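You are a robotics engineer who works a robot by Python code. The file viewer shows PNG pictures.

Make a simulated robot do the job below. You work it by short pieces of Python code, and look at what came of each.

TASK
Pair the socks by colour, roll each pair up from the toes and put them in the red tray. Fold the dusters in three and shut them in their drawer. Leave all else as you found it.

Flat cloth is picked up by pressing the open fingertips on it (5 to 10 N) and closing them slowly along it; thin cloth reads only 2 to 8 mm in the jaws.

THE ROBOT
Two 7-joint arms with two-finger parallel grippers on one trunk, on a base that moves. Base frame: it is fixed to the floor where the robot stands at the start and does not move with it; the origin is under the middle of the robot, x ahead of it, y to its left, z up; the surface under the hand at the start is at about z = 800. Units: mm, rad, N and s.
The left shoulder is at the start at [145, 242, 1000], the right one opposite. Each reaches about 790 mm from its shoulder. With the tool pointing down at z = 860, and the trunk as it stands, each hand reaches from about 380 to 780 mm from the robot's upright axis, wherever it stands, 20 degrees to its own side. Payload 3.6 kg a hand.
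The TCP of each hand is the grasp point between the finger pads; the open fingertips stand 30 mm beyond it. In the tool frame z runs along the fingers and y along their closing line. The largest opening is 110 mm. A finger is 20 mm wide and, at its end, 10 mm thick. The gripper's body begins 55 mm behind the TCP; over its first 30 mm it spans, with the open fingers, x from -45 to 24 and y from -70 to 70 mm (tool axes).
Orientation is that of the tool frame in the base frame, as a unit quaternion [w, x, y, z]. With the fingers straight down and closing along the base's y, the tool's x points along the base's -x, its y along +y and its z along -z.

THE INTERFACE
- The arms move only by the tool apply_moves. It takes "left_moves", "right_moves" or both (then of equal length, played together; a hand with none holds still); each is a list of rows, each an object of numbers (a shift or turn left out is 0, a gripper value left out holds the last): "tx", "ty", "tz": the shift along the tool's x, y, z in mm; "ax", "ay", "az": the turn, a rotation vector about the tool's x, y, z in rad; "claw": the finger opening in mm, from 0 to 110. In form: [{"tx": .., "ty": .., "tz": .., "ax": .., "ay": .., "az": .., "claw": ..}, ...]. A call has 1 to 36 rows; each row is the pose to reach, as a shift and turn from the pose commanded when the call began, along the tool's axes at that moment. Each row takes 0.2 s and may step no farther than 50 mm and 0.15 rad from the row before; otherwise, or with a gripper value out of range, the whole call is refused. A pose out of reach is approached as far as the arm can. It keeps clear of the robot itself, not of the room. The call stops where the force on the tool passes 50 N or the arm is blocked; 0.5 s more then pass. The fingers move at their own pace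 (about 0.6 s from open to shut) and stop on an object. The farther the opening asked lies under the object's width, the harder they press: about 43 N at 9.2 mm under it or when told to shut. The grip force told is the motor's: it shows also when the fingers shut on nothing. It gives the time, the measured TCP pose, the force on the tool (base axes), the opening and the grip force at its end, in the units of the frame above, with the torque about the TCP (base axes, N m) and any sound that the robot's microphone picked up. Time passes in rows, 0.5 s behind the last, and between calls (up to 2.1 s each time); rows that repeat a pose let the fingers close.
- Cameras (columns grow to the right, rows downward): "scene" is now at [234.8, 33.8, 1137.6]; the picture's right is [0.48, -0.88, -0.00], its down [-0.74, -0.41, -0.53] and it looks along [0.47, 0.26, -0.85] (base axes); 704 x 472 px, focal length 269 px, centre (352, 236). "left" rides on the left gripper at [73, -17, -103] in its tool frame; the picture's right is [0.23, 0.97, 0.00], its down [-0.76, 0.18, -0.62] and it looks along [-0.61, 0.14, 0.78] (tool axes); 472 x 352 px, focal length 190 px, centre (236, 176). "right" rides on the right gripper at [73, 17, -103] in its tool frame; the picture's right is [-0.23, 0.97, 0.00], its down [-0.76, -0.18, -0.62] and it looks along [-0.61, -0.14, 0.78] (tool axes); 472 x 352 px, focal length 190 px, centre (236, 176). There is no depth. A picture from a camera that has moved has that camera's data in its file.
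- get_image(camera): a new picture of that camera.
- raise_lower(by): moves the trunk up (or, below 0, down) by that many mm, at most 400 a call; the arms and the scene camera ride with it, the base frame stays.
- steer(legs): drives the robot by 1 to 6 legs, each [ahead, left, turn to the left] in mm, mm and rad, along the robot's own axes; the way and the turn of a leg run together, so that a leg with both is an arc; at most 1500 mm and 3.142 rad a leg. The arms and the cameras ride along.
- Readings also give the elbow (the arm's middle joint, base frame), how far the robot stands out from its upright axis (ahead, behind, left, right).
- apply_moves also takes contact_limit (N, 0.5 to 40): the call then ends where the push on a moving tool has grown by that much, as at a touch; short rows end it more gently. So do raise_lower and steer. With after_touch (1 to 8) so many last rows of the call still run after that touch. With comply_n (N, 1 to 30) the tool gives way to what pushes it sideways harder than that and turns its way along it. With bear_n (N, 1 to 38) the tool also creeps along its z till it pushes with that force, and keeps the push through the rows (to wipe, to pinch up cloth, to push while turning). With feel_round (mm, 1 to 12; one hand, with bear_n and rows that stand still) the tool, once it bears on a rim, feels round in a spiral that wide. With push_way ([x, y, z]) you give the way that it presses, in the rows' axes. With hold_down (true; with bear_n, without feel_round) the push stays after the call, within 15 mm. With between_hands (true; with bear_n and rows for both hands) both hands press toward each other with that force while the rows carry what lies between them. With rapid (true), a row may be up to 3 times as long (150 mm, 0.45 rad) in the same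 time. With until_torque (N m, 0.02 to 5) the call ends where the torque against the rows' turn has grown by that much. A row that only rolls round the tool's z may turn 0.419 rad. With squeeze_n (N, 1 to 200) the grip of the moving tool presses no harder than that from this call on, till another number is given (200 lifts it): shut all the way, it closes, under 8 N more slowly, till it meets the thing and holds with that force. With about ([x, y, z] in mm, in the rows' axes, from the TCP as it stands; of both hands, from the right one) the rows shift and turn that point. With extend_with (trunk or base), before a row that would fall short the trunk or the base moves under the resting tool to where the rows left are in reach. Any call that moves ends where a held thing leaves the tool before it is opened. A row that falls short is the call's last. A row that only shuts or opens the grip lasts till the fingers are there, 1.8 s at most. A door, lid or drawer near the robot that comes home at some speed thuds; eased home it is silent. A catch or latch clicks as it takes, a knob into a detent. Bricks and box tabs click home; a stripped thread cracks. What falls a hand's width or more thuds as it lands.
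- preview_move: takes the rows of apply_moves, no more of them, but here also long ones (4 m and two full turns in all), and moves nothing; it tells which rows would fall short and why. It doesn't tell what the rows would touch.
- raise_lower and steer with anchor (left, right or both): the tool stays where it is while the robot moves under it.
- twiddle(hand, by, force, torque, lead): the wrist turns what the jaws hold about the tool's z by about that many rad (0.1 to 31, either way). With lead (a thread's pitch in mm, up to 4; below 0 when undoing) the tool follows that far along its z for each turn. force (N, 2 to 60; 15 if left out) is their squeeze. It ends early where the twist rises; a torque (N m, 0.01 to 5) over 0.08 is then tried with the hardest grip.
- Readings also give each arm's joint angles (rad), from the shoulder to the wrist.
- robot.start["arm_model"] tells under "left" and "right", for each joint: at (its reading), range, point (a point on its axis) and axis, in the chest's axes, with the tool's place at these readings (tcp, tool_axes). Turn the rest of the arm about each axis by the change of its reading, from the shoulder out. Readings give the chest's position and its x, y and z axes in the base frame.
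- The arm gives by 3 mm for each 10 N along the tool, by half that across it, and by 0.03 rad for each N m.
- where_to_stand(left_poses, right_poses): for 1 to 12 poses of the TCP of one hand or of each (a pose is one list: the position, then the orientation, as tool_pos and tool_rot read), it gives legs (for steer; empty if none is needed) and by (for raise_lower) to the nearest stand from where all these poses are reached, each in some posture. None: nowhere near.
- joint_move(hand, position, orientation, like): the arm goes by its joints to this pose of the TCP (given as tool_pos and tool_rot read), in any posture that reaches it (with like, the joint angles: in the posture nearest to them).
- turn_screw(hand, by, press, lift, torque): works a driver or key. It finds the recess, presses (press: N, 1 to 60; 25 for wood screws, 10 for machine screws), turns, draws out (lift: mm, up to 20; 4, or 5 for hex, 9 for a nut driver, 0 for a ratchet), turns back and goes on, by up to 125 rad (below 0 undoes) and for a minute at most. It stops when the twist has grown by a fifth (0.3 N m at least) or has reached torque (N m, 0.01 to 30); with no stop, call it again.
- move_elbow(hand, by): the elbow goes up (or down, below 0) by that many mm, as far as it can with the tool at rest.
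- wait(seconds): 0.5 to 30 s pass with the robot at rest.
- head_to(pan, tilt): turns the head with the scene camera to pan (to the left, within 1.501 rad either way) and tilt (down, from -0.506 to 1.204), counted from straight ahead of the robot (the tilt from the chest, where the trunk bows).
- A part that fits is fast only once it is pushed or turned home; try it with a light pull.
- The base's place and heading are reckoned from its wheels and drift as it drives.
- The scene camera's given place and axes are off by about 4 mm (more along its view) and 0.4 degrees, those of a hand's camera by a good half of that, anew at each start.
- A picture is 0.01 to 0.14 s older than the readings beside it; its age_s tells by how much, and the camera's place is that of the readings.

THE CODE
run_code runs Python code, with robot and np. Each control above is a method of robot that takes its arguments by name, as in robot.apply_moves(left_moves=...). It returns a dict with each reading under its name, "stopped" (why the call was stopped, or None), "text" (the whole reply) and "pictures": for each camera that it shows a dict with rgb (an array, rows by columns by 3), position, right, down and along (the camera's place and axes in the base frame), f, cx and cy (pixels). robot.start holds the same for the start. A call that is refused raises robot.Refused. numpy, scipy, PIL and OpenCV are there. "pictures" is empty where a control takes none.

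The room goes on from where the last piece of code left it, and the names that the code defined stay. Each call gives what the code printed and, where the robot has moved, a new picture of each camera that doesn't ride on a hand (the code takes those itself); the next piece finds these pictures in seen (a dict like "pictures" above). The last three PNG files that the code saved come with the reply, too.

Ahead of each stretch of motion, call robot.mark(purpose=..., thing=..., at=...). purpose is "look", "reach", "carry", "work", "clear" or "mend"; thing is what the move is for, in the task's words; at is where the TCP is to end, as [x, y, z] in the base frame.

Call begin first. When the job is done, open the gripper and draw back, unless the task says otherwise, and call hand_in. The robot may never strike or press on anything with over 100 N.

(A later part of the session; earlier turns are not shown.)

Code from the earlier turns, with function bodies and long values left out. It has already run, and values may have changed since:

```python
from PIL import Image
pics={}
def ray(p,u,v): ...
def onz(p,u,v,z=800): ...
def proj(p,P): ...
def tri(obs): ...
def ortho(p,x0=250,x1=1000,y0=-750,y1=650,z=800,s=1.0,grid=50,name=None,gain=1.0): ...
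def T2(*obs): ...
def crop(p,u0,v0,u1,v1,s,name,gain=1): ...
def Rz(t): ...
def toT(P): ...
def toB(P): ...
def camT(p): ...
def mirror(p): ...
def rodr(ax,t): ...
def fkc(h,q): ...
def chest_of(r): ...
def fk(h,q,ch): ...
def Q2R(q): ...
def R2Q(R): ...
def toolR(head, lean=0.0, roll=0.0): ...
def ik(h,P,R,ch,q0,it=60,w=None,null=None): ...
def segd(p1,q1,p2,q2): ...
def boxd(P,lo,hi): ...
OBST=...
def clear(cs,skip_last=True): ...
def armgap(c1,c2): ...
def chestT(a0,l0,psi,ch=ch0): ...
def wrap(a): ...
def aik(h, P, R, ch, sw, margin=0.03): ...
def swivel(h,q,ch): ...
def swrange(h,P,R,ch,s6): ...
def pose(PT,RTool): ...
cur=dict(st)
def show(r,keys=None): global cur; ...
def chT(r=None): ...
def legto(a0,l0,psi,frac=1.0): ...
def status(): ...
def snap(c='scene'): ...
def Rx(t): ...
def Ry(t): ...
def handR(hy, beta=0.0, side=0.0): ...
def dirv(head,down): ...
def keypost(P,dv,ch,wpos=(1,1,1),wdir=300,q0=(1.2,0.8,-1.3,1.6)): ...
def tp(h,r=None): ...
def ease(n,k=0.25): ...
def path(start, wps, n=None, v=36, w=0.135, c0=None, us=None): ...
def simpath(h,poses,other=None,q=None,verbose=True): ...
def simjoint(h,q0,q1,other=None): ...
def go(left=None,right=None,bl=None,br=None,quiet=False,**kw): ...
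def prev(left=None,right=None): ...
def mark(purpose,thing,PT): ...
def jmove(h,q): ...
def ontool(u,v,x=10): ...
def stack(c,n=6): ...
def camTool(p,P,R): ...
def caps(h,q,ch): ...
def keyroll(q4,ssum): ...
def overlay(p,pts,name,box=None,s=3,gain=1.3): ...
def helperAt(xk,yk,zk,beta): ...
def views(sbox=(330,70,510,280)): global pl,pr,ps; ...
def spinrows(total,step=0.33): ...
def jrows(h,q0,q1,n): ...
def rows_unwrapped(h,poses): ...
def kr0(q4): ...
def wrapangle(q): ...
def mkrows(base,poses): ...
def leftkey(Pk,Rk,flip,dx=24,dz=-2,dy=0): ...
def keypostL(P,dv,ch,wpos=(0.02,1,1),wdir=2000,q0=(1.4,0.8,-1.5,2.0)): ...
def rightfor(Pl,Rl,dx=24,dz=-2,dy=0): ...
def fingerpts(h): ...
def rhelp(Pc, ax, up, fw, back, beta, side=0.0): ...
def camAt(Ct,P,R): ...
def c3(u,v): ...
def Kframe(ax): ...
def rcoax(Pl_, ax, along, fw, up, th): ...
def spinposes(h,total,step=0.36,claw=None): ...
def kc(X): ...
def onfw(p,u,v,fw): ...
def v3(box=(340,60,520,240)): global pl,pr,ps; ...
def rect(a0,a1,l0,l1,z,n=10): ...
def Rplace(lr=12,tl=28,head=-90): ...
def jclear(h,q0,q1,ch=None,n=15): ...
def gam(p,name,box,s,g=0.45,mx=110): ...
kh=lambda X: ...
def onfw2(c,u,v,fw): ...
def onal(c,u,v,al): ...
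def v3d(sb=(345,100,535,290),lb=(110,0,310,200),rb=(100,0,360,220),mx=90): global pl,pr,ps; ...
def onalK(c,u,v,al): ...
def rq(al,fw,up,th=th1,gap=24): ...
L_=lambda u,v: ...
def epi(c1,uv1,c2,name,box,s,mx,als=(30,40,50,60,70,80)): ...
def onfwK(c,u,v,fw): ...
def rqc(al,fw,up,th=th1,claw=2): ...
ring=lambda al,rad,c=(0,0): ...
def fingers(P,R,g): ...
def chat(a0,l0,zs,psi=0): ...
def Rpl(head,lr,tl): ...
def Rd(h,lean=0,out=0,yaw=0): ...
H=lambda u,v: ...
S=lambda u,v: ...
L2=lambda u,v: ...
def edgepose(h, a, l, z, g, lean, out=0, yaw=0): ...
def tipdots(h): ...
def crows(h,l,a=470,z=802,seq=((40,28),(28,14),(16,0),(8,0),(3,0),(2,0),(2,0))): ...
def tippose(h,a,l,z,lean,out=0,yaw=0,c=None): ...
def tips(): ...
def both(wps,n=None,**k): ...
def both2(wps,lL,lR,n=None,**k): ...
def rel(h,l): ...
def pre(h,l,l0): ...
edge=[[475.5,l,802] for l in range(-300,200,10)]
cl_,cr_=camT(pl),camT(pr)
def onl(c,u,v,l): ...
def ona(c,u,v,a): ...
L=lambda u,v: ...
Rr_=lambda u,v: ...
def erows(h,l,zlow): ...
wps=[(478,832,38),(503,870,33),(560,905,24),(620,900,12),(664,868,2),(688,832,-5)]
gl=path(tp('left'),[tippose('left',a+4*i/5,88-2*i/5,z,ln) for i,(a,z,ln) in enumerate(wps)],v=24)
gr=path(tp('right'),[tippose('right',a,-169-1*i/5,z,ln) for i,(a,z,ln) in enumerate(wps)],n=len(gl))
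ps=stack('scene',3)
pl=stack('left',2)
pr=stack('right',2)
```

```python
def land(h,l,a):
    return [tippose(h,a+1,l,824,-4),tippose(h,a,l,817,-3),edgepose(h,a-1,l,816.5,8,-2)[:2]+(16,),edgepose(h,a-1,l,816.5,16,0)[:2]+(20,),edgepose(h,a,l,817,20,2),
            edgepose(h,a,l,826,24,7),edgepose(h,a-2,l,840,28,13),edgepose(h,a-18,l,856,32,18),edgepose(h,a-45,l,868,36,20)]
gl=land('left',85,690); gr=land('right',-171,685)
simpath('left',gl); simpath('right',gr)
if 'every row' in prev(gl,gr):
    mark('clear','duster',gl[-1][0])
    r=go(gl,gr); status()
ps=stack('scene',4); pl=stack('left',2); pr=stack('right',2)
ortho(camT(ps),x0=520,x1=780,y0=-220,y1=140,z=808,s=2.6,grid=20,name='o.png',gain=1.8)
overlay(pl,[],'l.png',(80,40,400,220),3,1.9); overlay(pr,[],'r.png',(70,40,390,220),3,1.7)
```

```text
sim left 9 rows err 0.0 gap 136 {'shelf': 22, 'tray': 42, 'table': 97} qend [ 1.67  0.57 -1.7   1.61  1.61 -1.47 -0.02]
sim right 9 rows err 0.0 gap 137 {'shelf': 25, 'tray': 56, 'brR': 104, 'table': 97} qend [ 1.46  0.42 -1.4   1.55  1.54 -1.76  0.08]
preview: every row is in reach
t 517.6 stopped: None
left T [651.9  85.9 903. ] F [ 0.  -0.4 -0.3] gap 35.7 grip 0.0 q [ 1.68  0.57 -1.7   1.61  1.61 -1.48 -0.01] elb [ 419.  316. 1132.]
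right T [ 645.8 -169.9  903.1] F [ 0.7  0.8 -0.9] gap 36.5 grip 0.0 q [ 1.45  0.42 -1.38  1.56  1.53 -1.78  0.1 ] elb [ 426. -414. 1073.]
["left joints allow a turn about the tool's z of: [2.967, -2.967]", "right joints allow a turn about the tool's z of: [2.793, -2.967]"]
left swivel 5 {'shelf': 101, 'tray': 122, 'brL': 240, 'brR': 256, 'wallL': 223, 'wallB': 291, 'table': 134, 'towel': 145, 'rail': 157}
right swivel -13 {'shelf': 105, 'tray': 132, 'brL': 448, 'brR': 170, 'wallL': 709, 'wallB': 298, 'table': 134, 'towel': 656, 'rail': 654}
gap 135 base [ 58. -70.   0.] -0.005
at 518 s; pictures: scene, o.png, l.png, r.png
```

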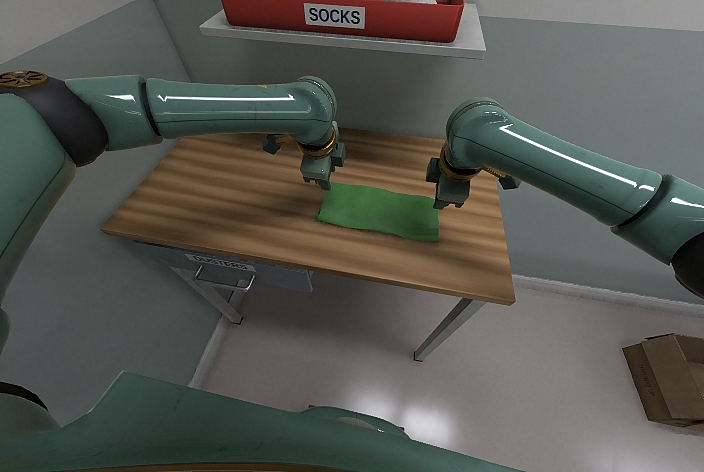

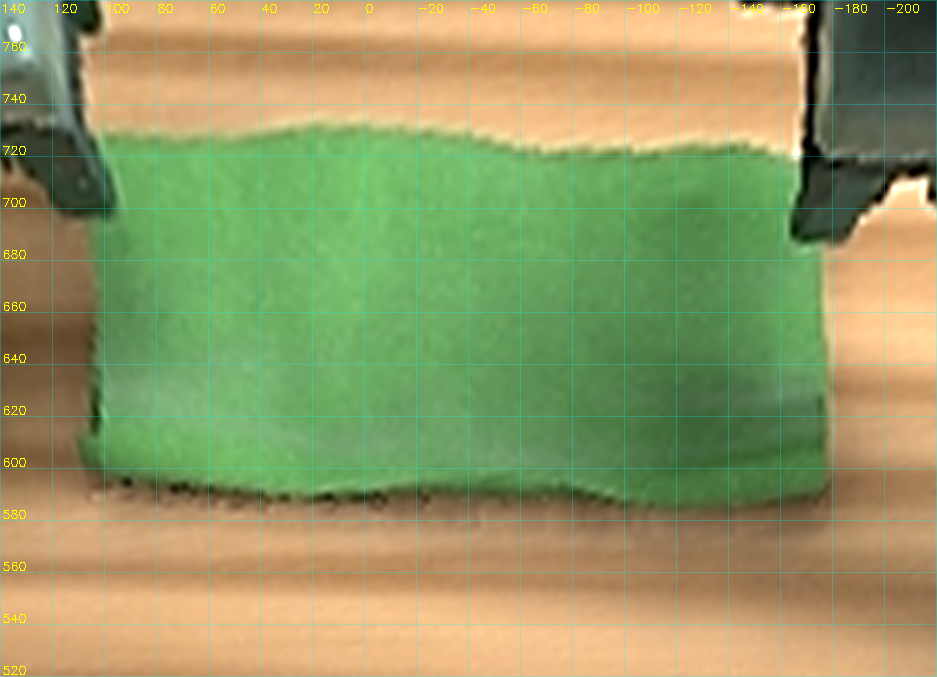

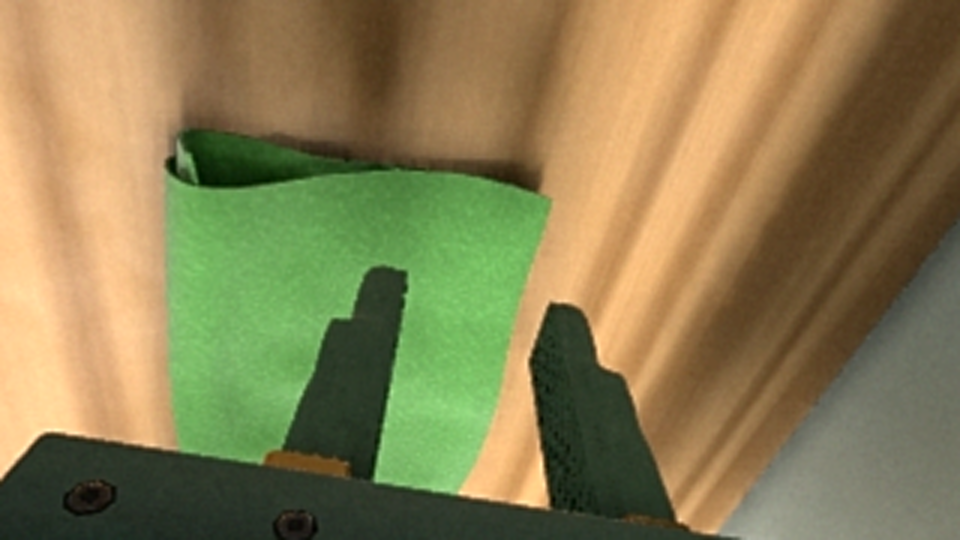

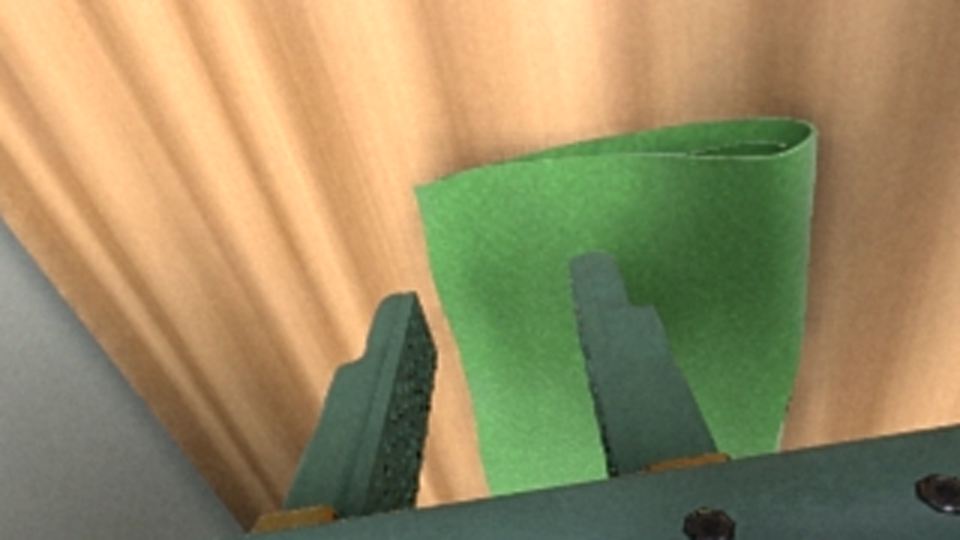

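```python
print(list(pics.keys()))
ims=[]
for k in list(pics.keys()):
    p=pics[k]
    if np.asarray(p['rgb']).shape[1]>600 and k.startswith('s'): ims.append((k,np.clip(np.asarray(p['rgb']).astype(float)*1.5,0,255).astype(np.uint8)))
print([k for k,_ in ims])
n=len(ims); W=2; Hh=(n+1)//2
M=np.zeros((472*Hh,704*W,3),np.uint8)
for i,(k,im) in enumerate(ims): M[472*(i//2):472*(i//2+1),704*(i%2):704*(i%2+1)]=im
Image.fromarray(M).save('m.png')
overlay(ps,[],'s.png',(120,230,330,310),5,2.2)
overlay(pics['dS'],[],'s2.png',(80,300,310,390),4.5,2.2)
```

```text
['s0', 's1', 's2', 's3', 's4', 's5', 'greyroll', 'dustview', 'darkroll', 'dL', 'dR', 'dS']
['s0', 's1', 's2', 's3', 's4', 's5']
at 518 s; pictures: m.png, s.png, s2.png
```

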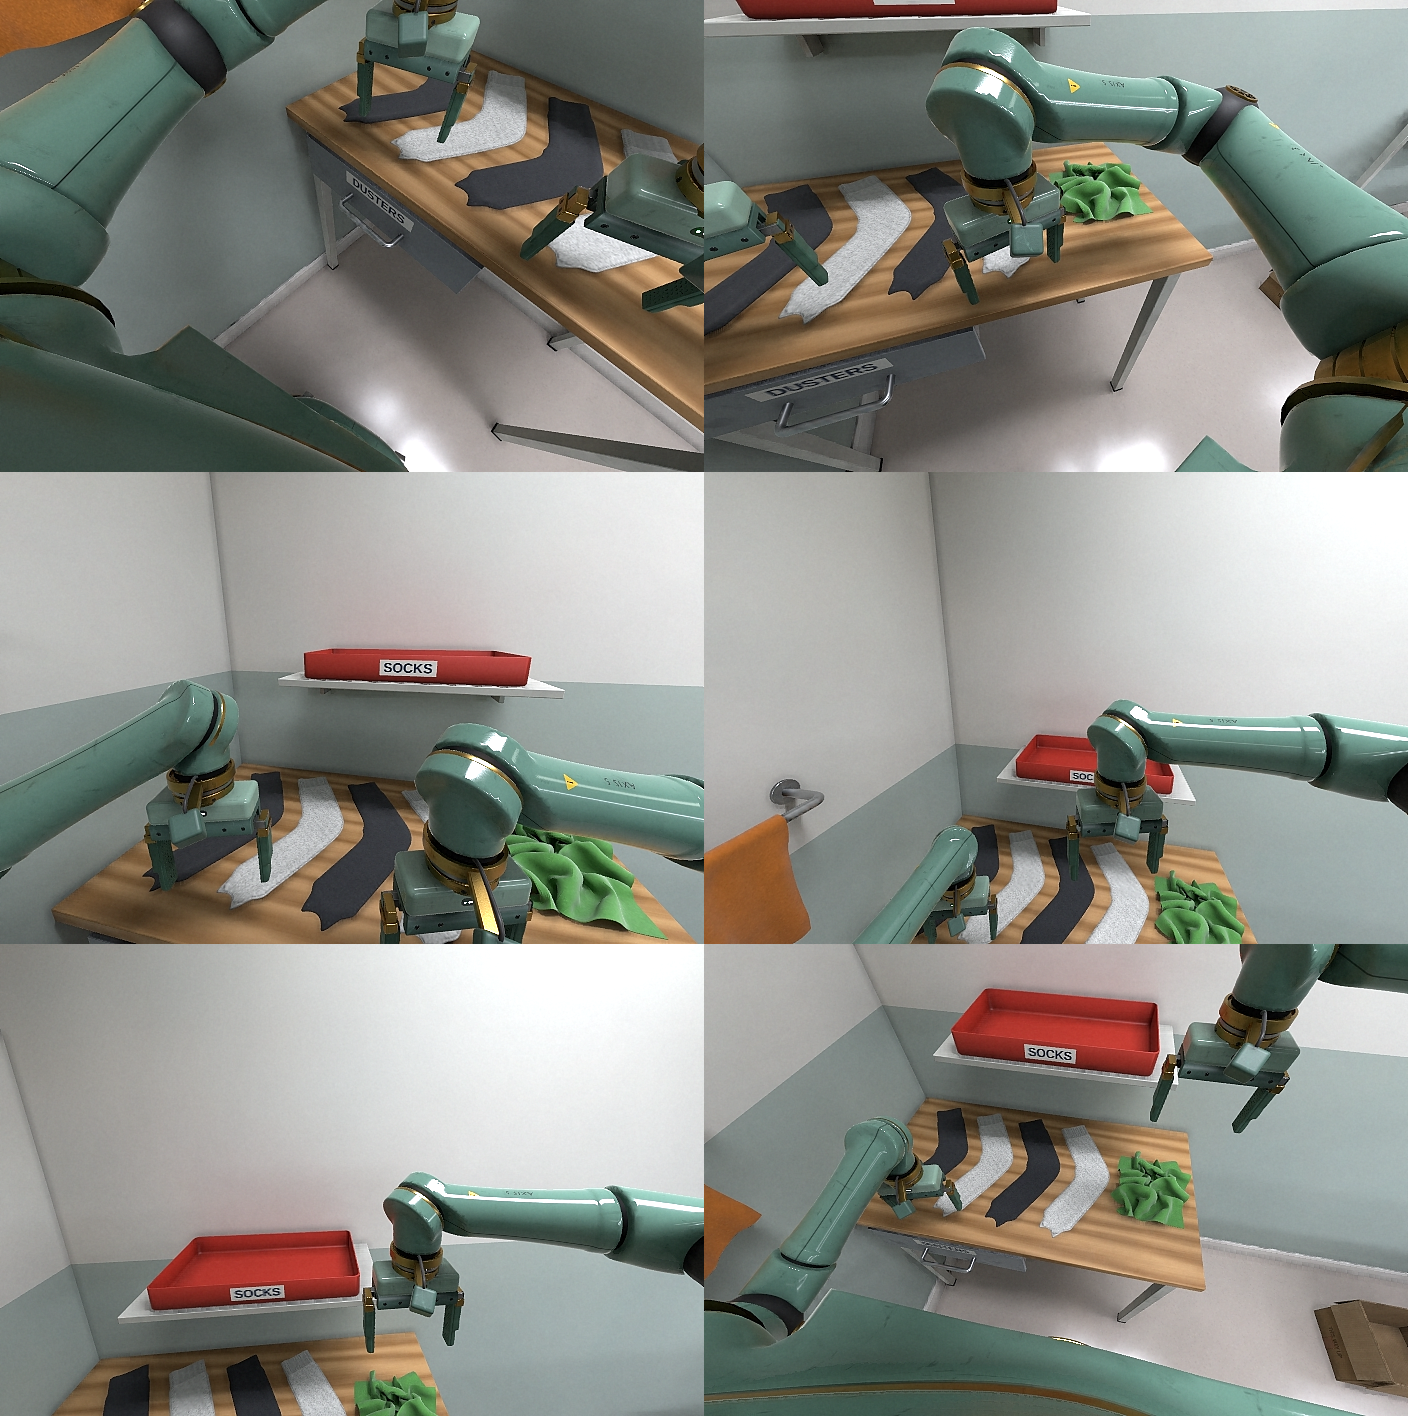

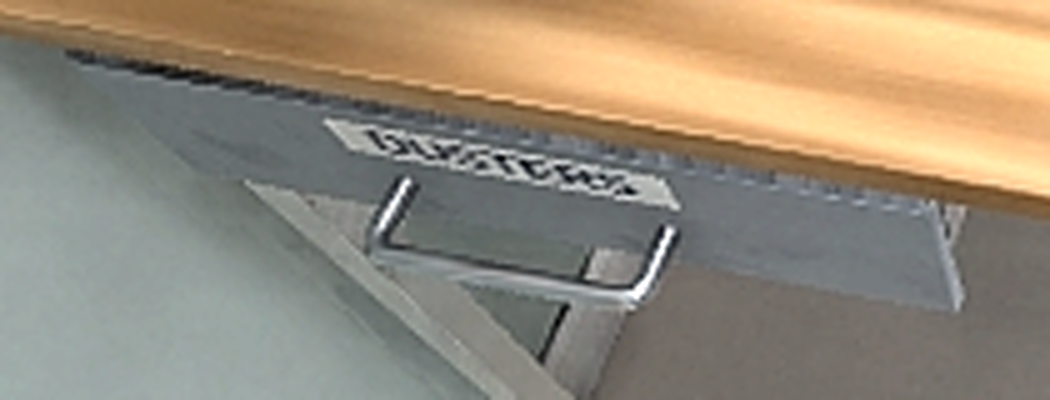

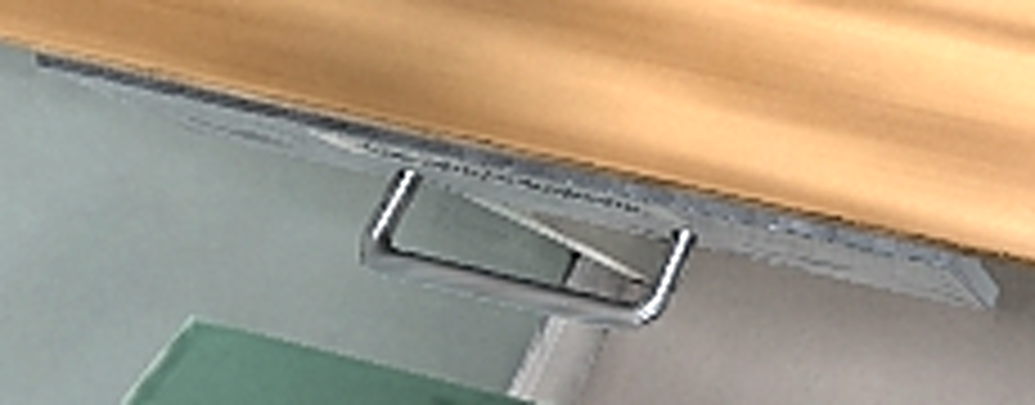

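```python
c1,c2,c3,c4=camT(ps),camT(pics['dS']),camT(pics['s1']),camT(pics['s0'])
A=lambda u,v:(c1,120+u/5,230+v/5); B=lambda u,v:(c2,80+u/4.5,300+v/4.5); C=lambda u,v:(c3,u-704,v); E=lambda u,v:(c4,u,v)
print([c['position'].round() for c in (c1,c2,c3,c4)])
for nm,o in dict(barL=[A(377,250),B(373,253),C(780,430),E(345,205)],barR=[A(635,298),B(645,312),C(885,402),E(392,243)],rootL=[A(408,180),B(410,172),C(786,405)],rootR=[A(672,228),B(686,232),C(890,378)],topR=[A(933,208),B(945,258),C(975,330)],botR=[A(955,310),B(985,305),C(983,357),E(457,294)],topL=[A(68,55),B(38,62)]).items():
    X,e=tri(o); print(nm,X.round(),np.round(e,1))
overlay(pics['s3'],[],'a.png',(0,290,180,472),5,1.5)
overlay(pics['s0'],[],'b.png',(0,0,240,120),4,1.8)
```

```text
[array([ 222.,  -56., 1300.]), array([ 397.,  -31., 1300.]), array([ 246.,   29., 1158.]), array([ 213.,  104., 1138.])]
barL [436. 365. 715.] [4.4 2.8 1.6 3.5]
barR [439. 239. 707.] [2.9 1.9 3.8 3.5]
rootL [474. 378. 705.] [1.6 0.5 2.1]
rootR [477. 241. 698.] [2.3 0.9 3. ]
topR [477.  95. 774.] [1.2 4.9 6. ]
botR [479. 100. 662.] [1.4 2.9 5.  5.2]
topL [474. 519. 777.] [0.8 0.8]
at 518 s; pictures: a.png, b.png
```

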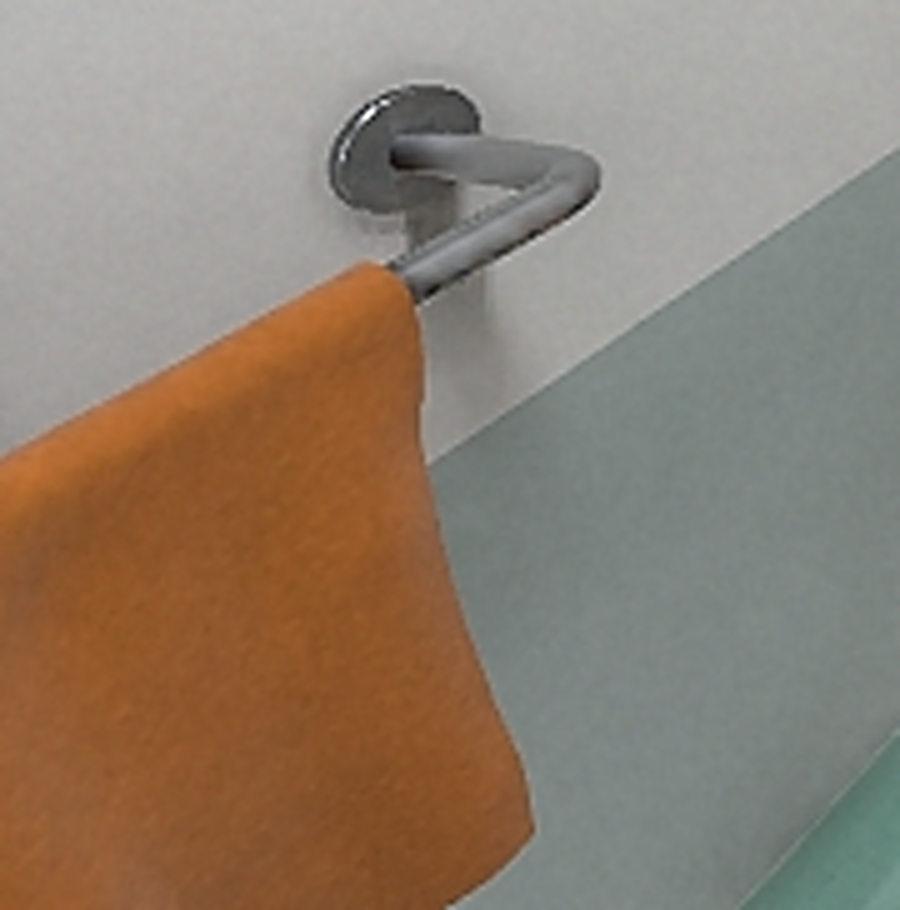

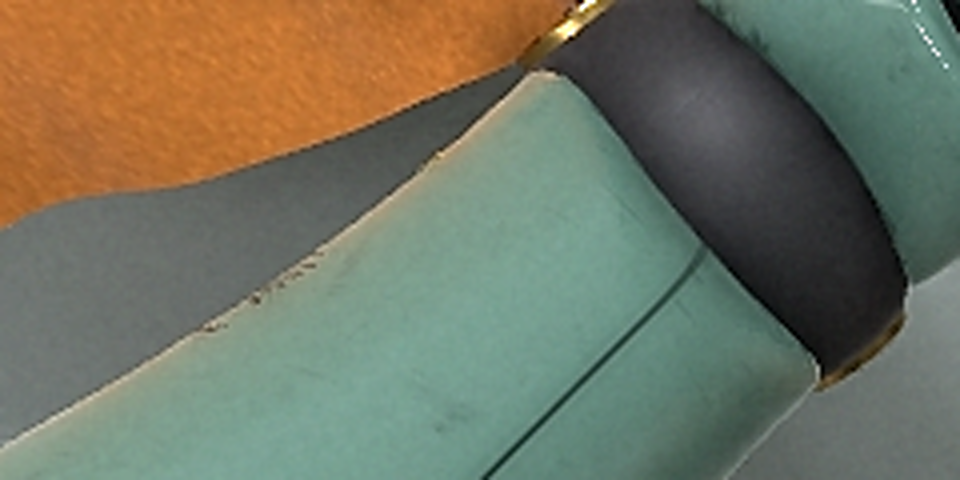

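```python
robot.mark(purpose='look',thing='cloth on the wall rail',at=[float(x) for x in toB(tp('left')[0])])
r=robot.head_to(pan=1.35,tilt=0.12); 
ps=stack('scene',4); pics['rail1']=ps
overlay(ps,[],'s.png',None,1.6,1.5)
print(camT(ps)['position'],camT(ps)['along'])
```

```text
[ 171.26650252   20.3146527  1373.6       ] [ 0.22252659  0.96729096 -0.1217    ]
at 519 s; pictures: scene, s.png
```

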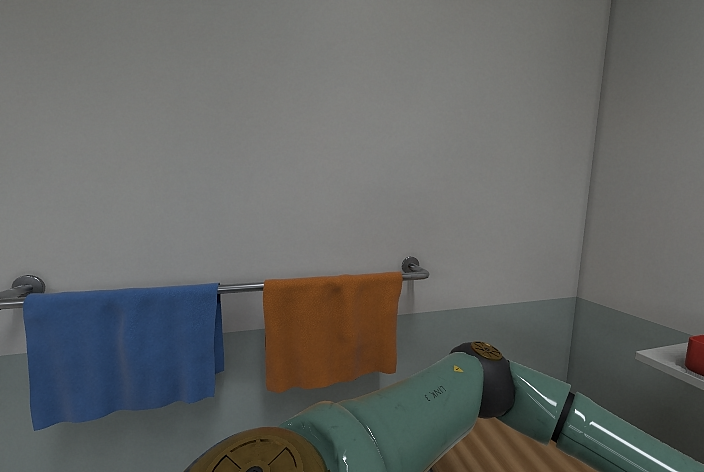

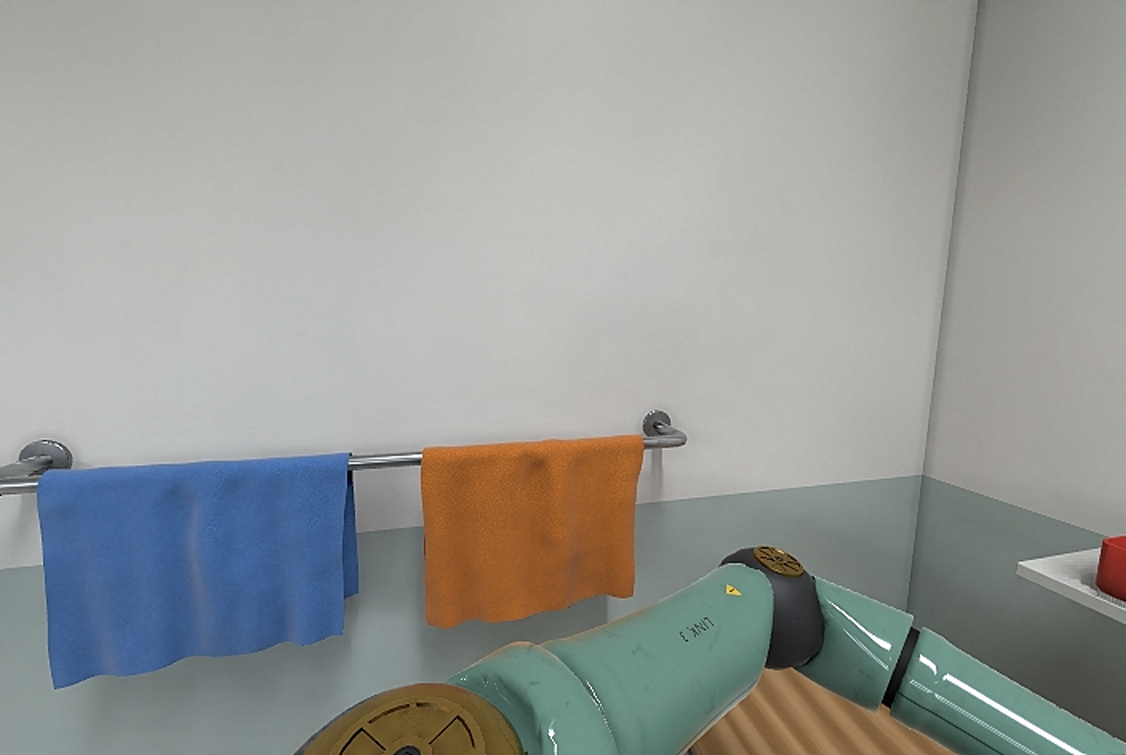

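```python
c=camT(ps)
for nm,(u,v) in dict(oTL=(264,280),oTR=(402,272),oBL=(267,390),oBR=(396,373),bTL=(24,296),bTR=(218,283),bBL=(34,430),bBR=(214,396),bBack=(223,371),railend=(428,274)).items():
    print(nm,[onl(c,u,v,l) for l in ((525,535) if nm!='bBack' else (545,560))])
for nm,p,uv in (('s3',pics['s3'],(107,290+828/5)),):
    pass
X,e=tri([(c,396,373),(camT(pics['s3']),535/5,290+828/5)]); print('oBR',X.round(),e)
X,e=tri([(c,401,273),(camT(pics['s3']),390/5,290+268/5)]); print('oTR',X.round(),e)
overlay(ps,[],'a.png',(250,255,430,405),6,1.9)
overlay(ps,[],'b.png',(10,265,240,440),4.5,1.9)
overlay(pics['dR'],[],'c.png',(40,60,260,210),4.5,1.4)
```

```text
oTL [array([ 121.6,  525. , 1233.4]), array([ 120.6,  535. , 1230.6])]
oTR [array([ 393. ,  525. , 1232.4]), array([ 397.4,  535. , 1229.6])]
oBL [array([ 118.7,  525. , 1015.2]), array([ 117.7,  535. , 1008.1])]
oBR [array([ 384.4,  525. , 1010.2]), array([ 388.6,  535. , 1003. ])]
bTL [array([-232.2,  525. , 1231.4]), array([-240.2,  535. , 1228.6])]
bTR [array([  43.8,  525. , 1233.1]), array([  41.3,  535. , 1230.3])]
bBL [array([-246. ,  525. , 1005.7]), array([-254.3,  535. ,  998.4])]
bBR [array([  24.9,  525. , 1018.9]), array([  22. ,  535. , 1011.9])]
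bBack [array([  37.8,  545. , 1053.7]), array([  34. ,  560. , 1044.6])]
railend [array([ 452. ,  525. , 1224.6]), array([ 457.6,  535. , 1221.7])]
oBR [ 376.  493. 1035.] [5.185456293506754, 5.185456293506768]
oTR [ 383.  497. 1240.] [4.319372133913272, 4.3193721339132445]
at 519 s; pictures: a.png, b.png, c.png
```

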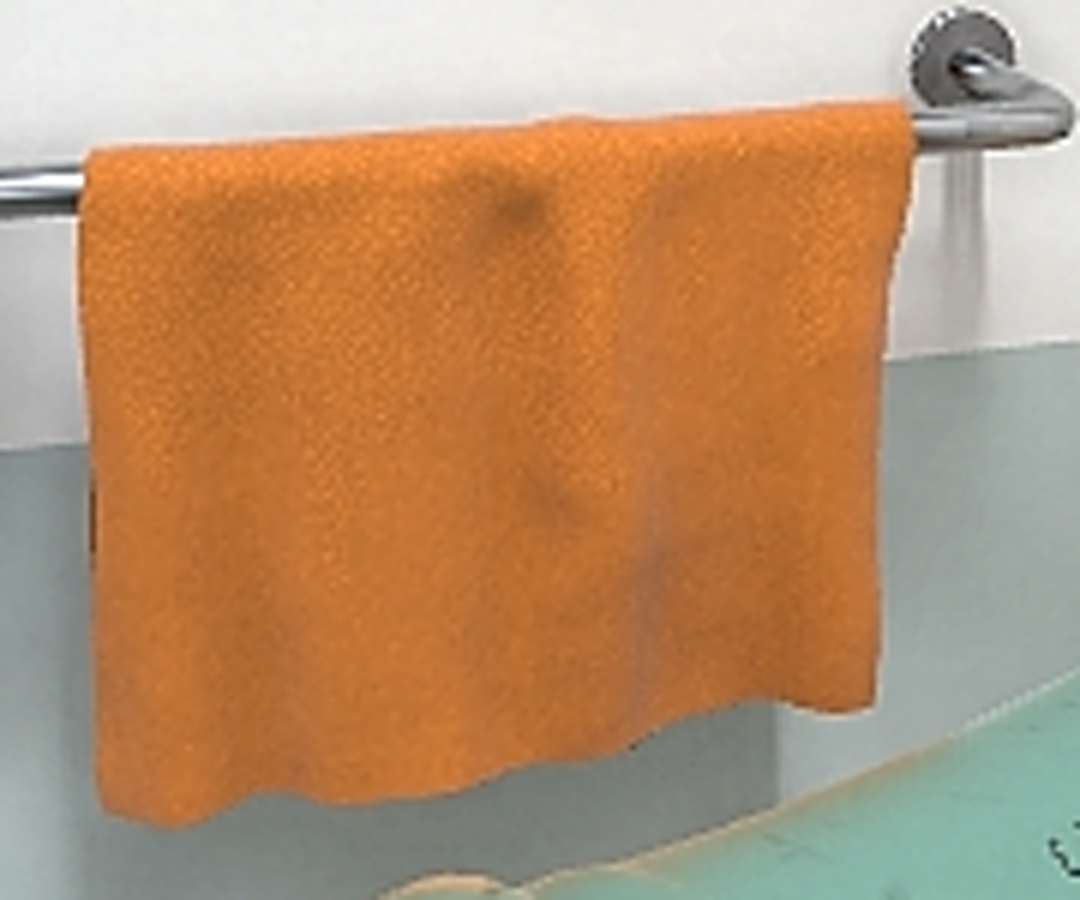

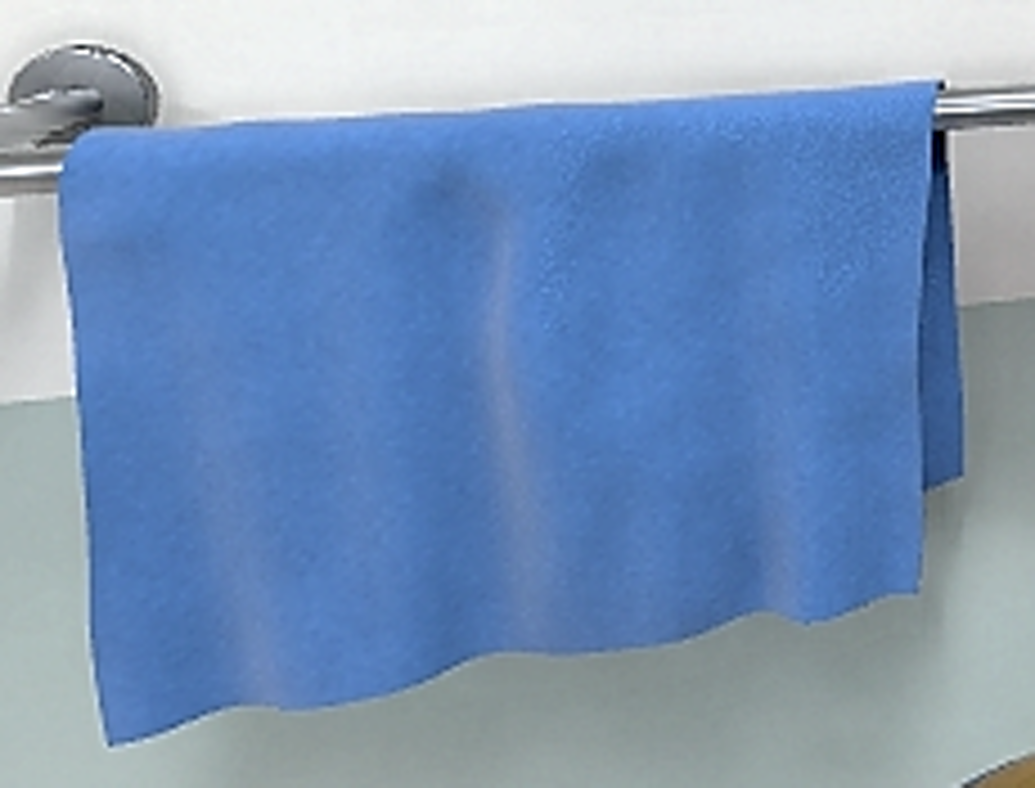

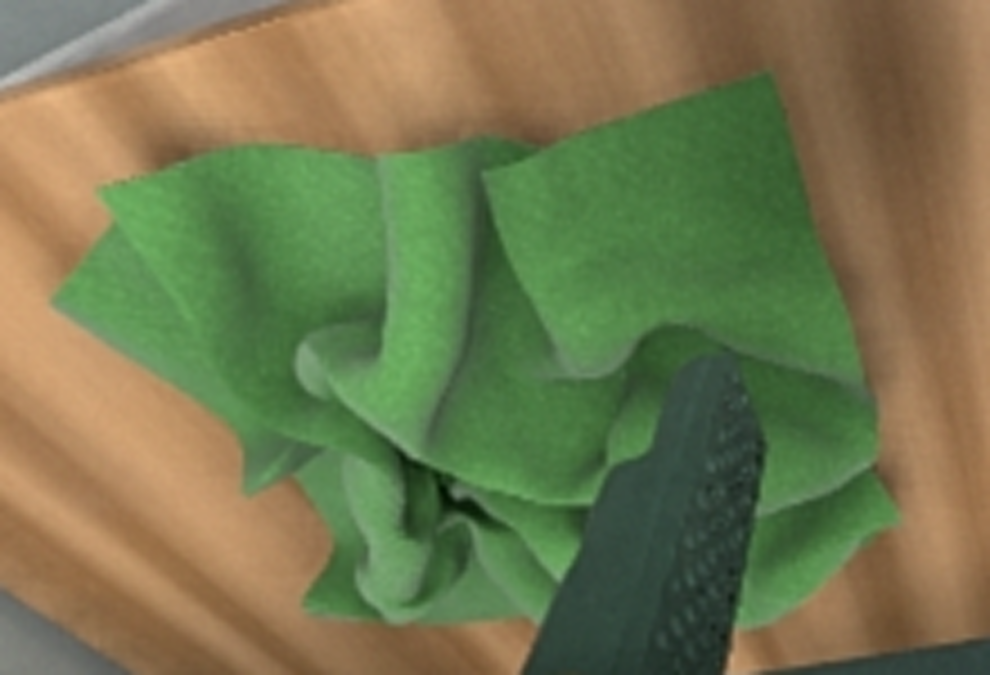

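```python
pl=snap('left'); pr=snap('right')
overlay(pl,[],'l.png',None,2,1.8); overlay(pr,[],'r.png',None,2,1.6)
print(cur['stands out'], {k:v for k,v in cur.items() if 'chest' in k or 'trunk' in k or 'head' in k})
t=robot.start['text']; print(t[:3000])
```

```text
[630.0, 320.0, 450.0, 410.0] {'trunk travel left (down, up)': [-271.0, 492.0], 'robot x, y, heading': [34.1, -84.3, -0.315], 'chest position': [94.6, -104.7, 1158.2], 'chest axes': [[0.9371, -0.3022, -0.175], [0.3069, 0.9517, 0.0], [0.1665, -0.0537, 0.9846]], 'head pan, tilt': [0.199, 0.949]}
time_s: 0.0
left_tool_pos: [568.4, 135.9, 922.6]
left_tool_rot: [0.003, -0.001, 1.0, 0.001]
left_contact_force: [0.0, 0.0, 0.0]
left_moment: [0.0, 0.0, 0.0]
left_finger_gap: 110.1
left_gripper_force: 0.0
left_joint angles: [1.854, 0.478, -1.098, 1.656, 2.674, -2.693, 2.297]
left_elbow: [434.1, 362.0, 991.0]
right_tool_pos: [457.3, -133.7, 900.8]
right_tool_rot: [-0.001, -0.001, 1.0, 0.005]
right_contact_force: [0.0, 0.0, 0.0]
right_moment: [0.0, 0.0, 0.0]
right_finger_gap: 110.1
right_gripper_force: 0.0
right_joint angles: [1.988, 0.667, -1.314, 2.133, -2.168, 2.232, -2.445]
right_elbow: [407.3, -412.0, 1023.0]
trunk travel left (down, up): [-120.0, 643.0]
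robot x, y, heading: [-1.7, -1.0, 0.002]
stands out: [630.0, 270.0, 440.0, 480.0]
chest position: [127.3, 0.0, 1006.6]
chest axes: [[0.936, 0.0, -0.3521], [0.0, 1.0, 0.0], [0.3521, 0.0, 0.936]]
head pan, tilt: [0.504, 1.007]
at 519 s; pictures: l.png, r.png
```

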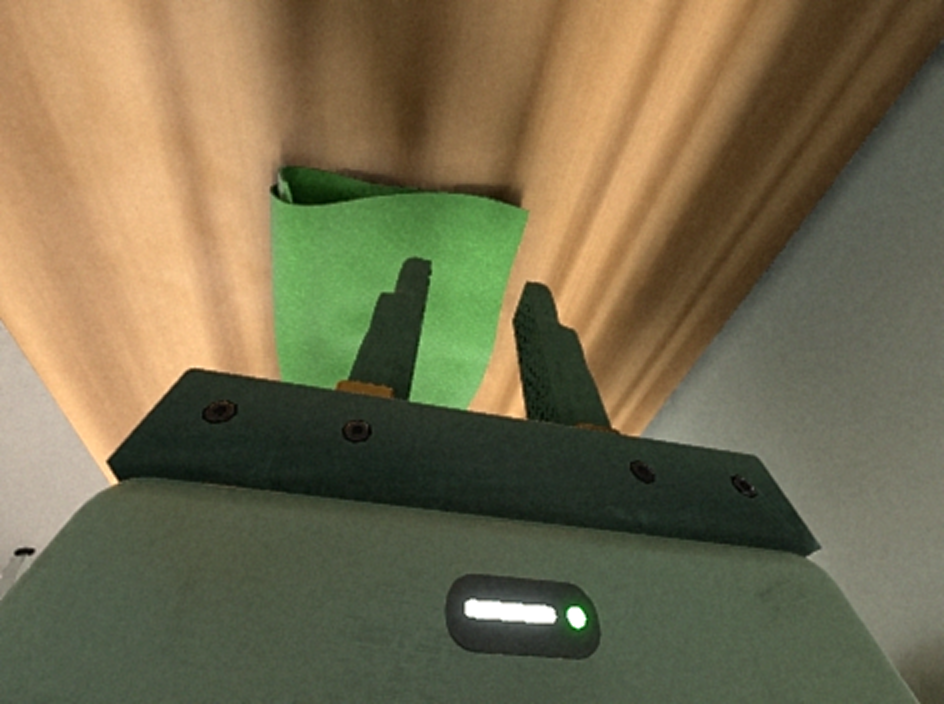

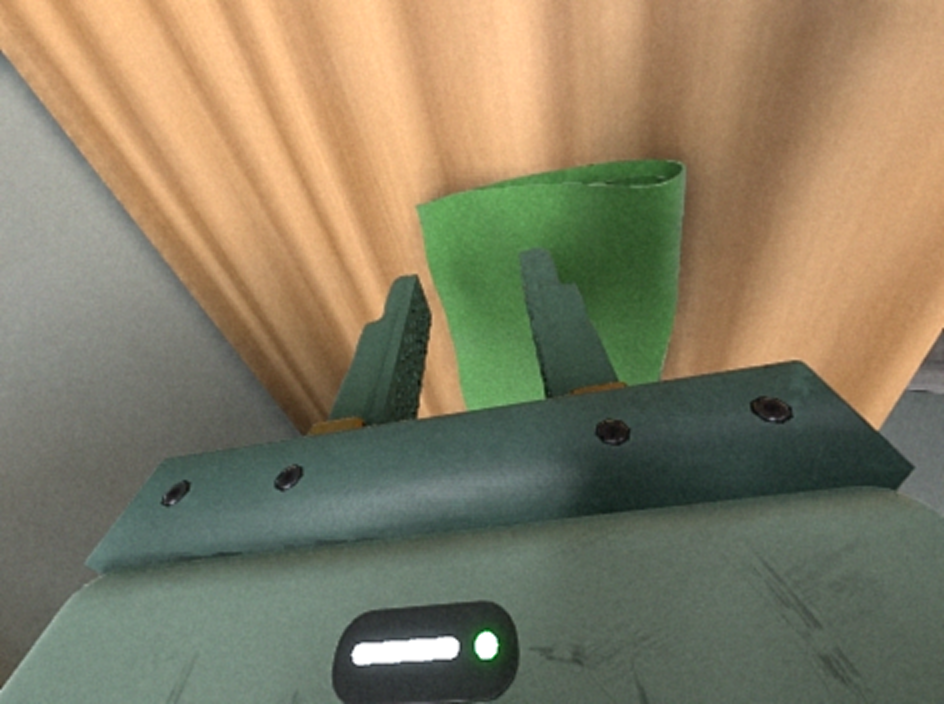

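```python
OBST['towel']=([-260,505,1000],[400,610,1240]); OBST['rail']=([-280,505,1210],[460,610,1240])
r=robot.head_to(pan=0.45,tilt=0.95); cur['head pan, tilt']=r['head pan, tilt']
bar=np.array([437,305,708.])
def hpose(da,dz,lean,g,back=15):
    R=Rd('left',lean); return bar+[da,0,dz]-back*R[:,2],R,g
for ln in (40,52):
    z=Rd('left',ln)[:,2]
    w=[(np.array([520,180,890.]),Rd('left',24),36),(np.array([410,280,810.]),Rd('left',ln-6),36),hpose(0,0,ln,36,back=65),hpose(0,0,ln,36)]
    gl=path(tp('left'),w,c0=36); q=simpath('left',gl)
    pull=[hpose(-200*s,0,ln,4) for s in ease(12)]
    q2=simpath('left',pull,q=q); print(len(gl),fk('left',q,chT())[2][3].round(),fk('left',q2,chT())[2][3].round())
    prev(gl+pull)
```

```text
sim left 17 rows err 0.0 gap 140 {'shelf': 106, 'wallL': 56, 'table': 37, 'towel': -39, 'rail': 24} qend [ 1.14  1.33 -2.08  2.06 -0.1  -0.88  0.6 ]
sim left 12 rows err 0.0 gap 359 {'wallL': 60, 'table': 43, 'towel': -35, 'rail': 54} qend [ 0.73  1.44 -2.29  2.21 -0.63 -1.32  1.1 ]
17 [ 215.  468. 1087.] [ 158.  477. 1092.]
preview: every row is in reach
sim left 17 rows err 0.0 gap 140 {'shelf': 106, 'wallL': 57, 'table': 57, 'towel': -38, 'rail': 28} qend [ 1.03  1.28 -2.11  2.01 -0.44 -1.08  0.96]
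sim left 12 rows err 0.0 gap 359 {'wallL': 68, 'table': 64, 'towel': -27, 'rail': 80} qend [ 0.59  1.32 -2.27  2.08 -0.7  -1.64  1.35]
17 [ 217.  463. 1070.] [ 165.  467. 1057.]
preview: every row is in reach
at 521 s; pictures: scene
```

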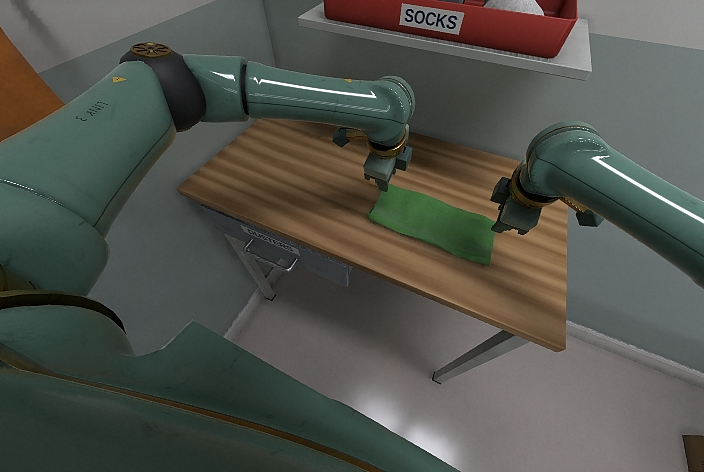

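```python
p=stack('scene',6); overlay(p,[],'s0.png',s=2,gain=1.2)
print(list(pics.keys()))
overlay(pics['rail1'],[],'s1.png',s=2,gain=1.2)
```

```text
['s0', 's1', 's2', 's3', 's4', 's5', 'greyroll', 'dustview', 'darkroll', 'dL', 'dR', 'dS', 'rail1']
at 521 s; pictures: s0.png, s1.png
```

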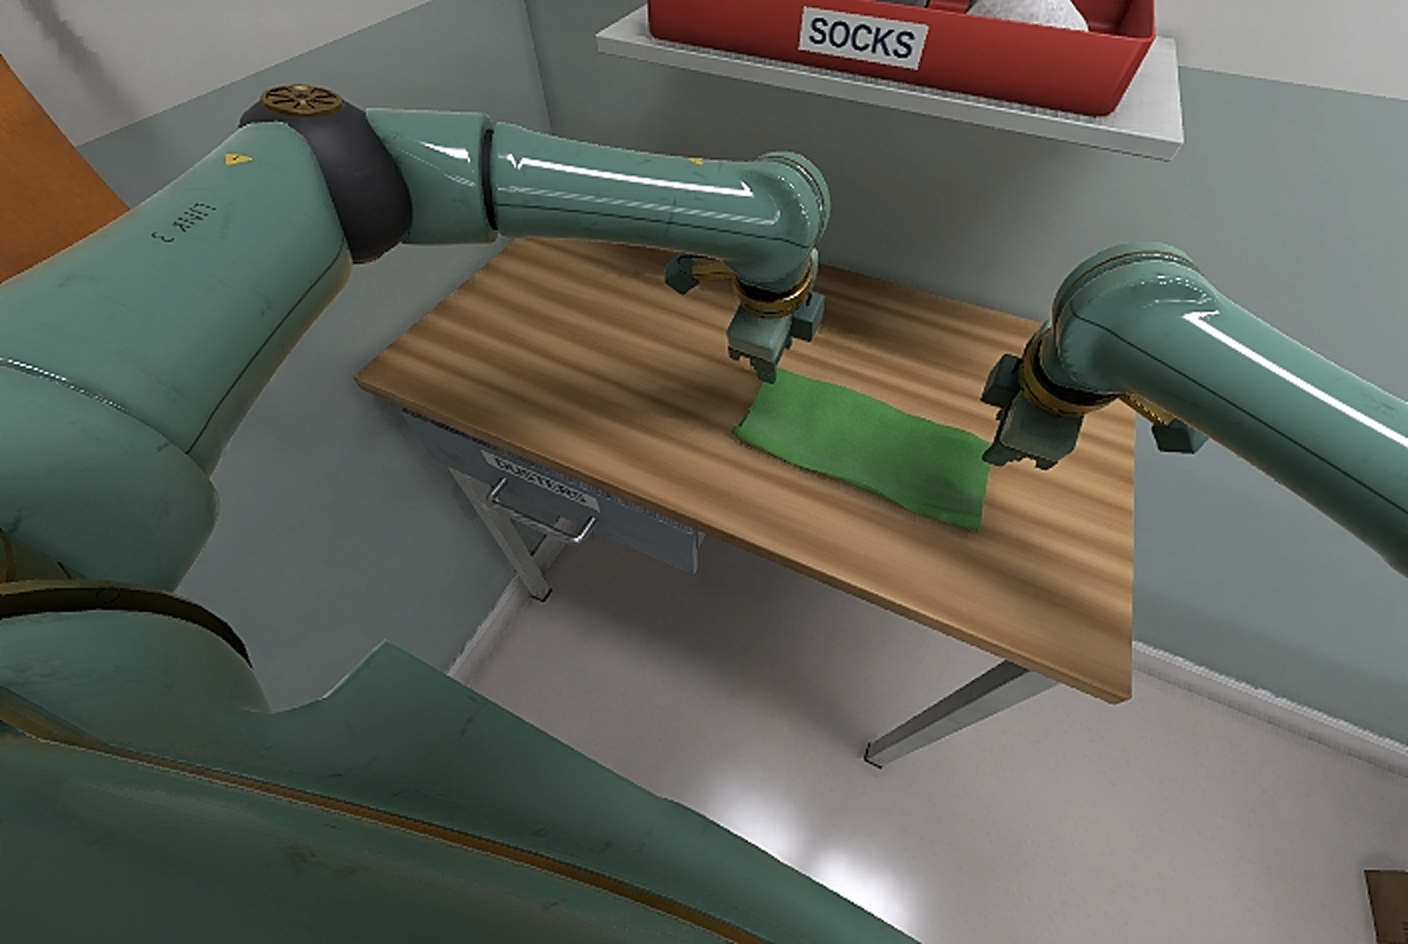

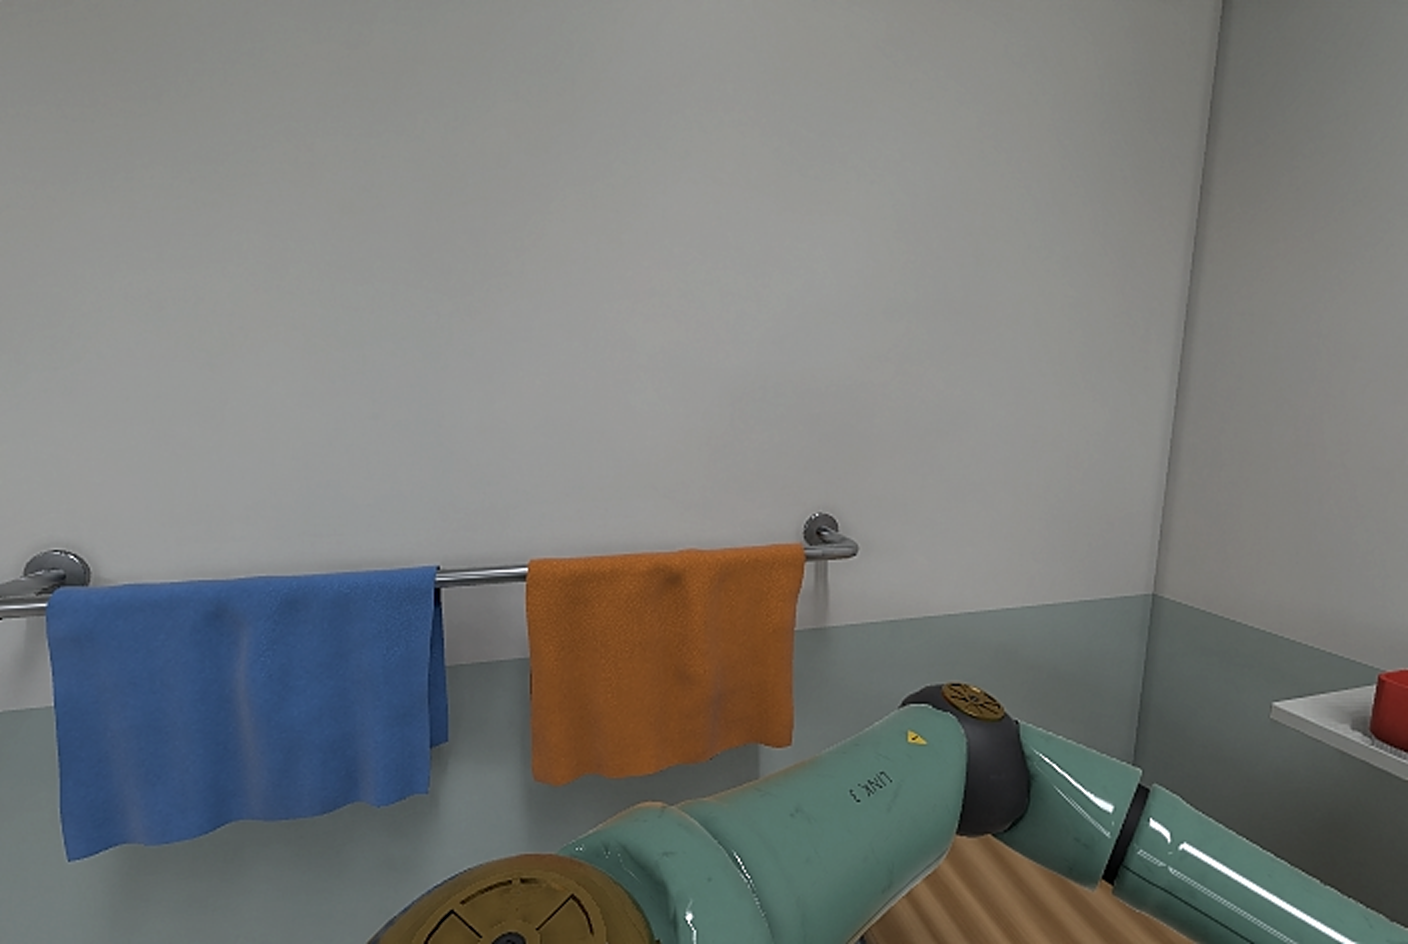

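```python
ims=[np.asarray(pics[k]['rgb']) for k in ['s0','s1','s2','s3','s4','s5']]
im=np.vstack([np.hstack(ims[0:2]),np.hstack(ims[2:4]),np.hstack(ims[4:6])])
Image.fromarray(np.clip(im*1.2,0,255).astype(np.uint8)).save('all.png')
for k in ['s0','s1','s2','s3','s4','s5']: print(k,toT(pics[k]['position']).round(),toT(pics[k]['along']).round(2))
```

```text
s0 [ 213.  104. 1138.] [ 0.37  0.39 -0.85]
s1 [ 246.   29. 1158.] [ 0.7  -0.21 -0.68]
s2 [ 258.   73. 1203.] [ 0.95  0.2  -0.25]
s3 [ 135.   33. 1492.] [ 0.95  0.2  -0.25]
s4 [ 291.  -56. 1492.] [ 0.96 -0.1  -0.25]
s5 [ 269.  -31. 1431.] [ 0.57  0.12 -0.81]
at 521 s; pictures: all.png
```

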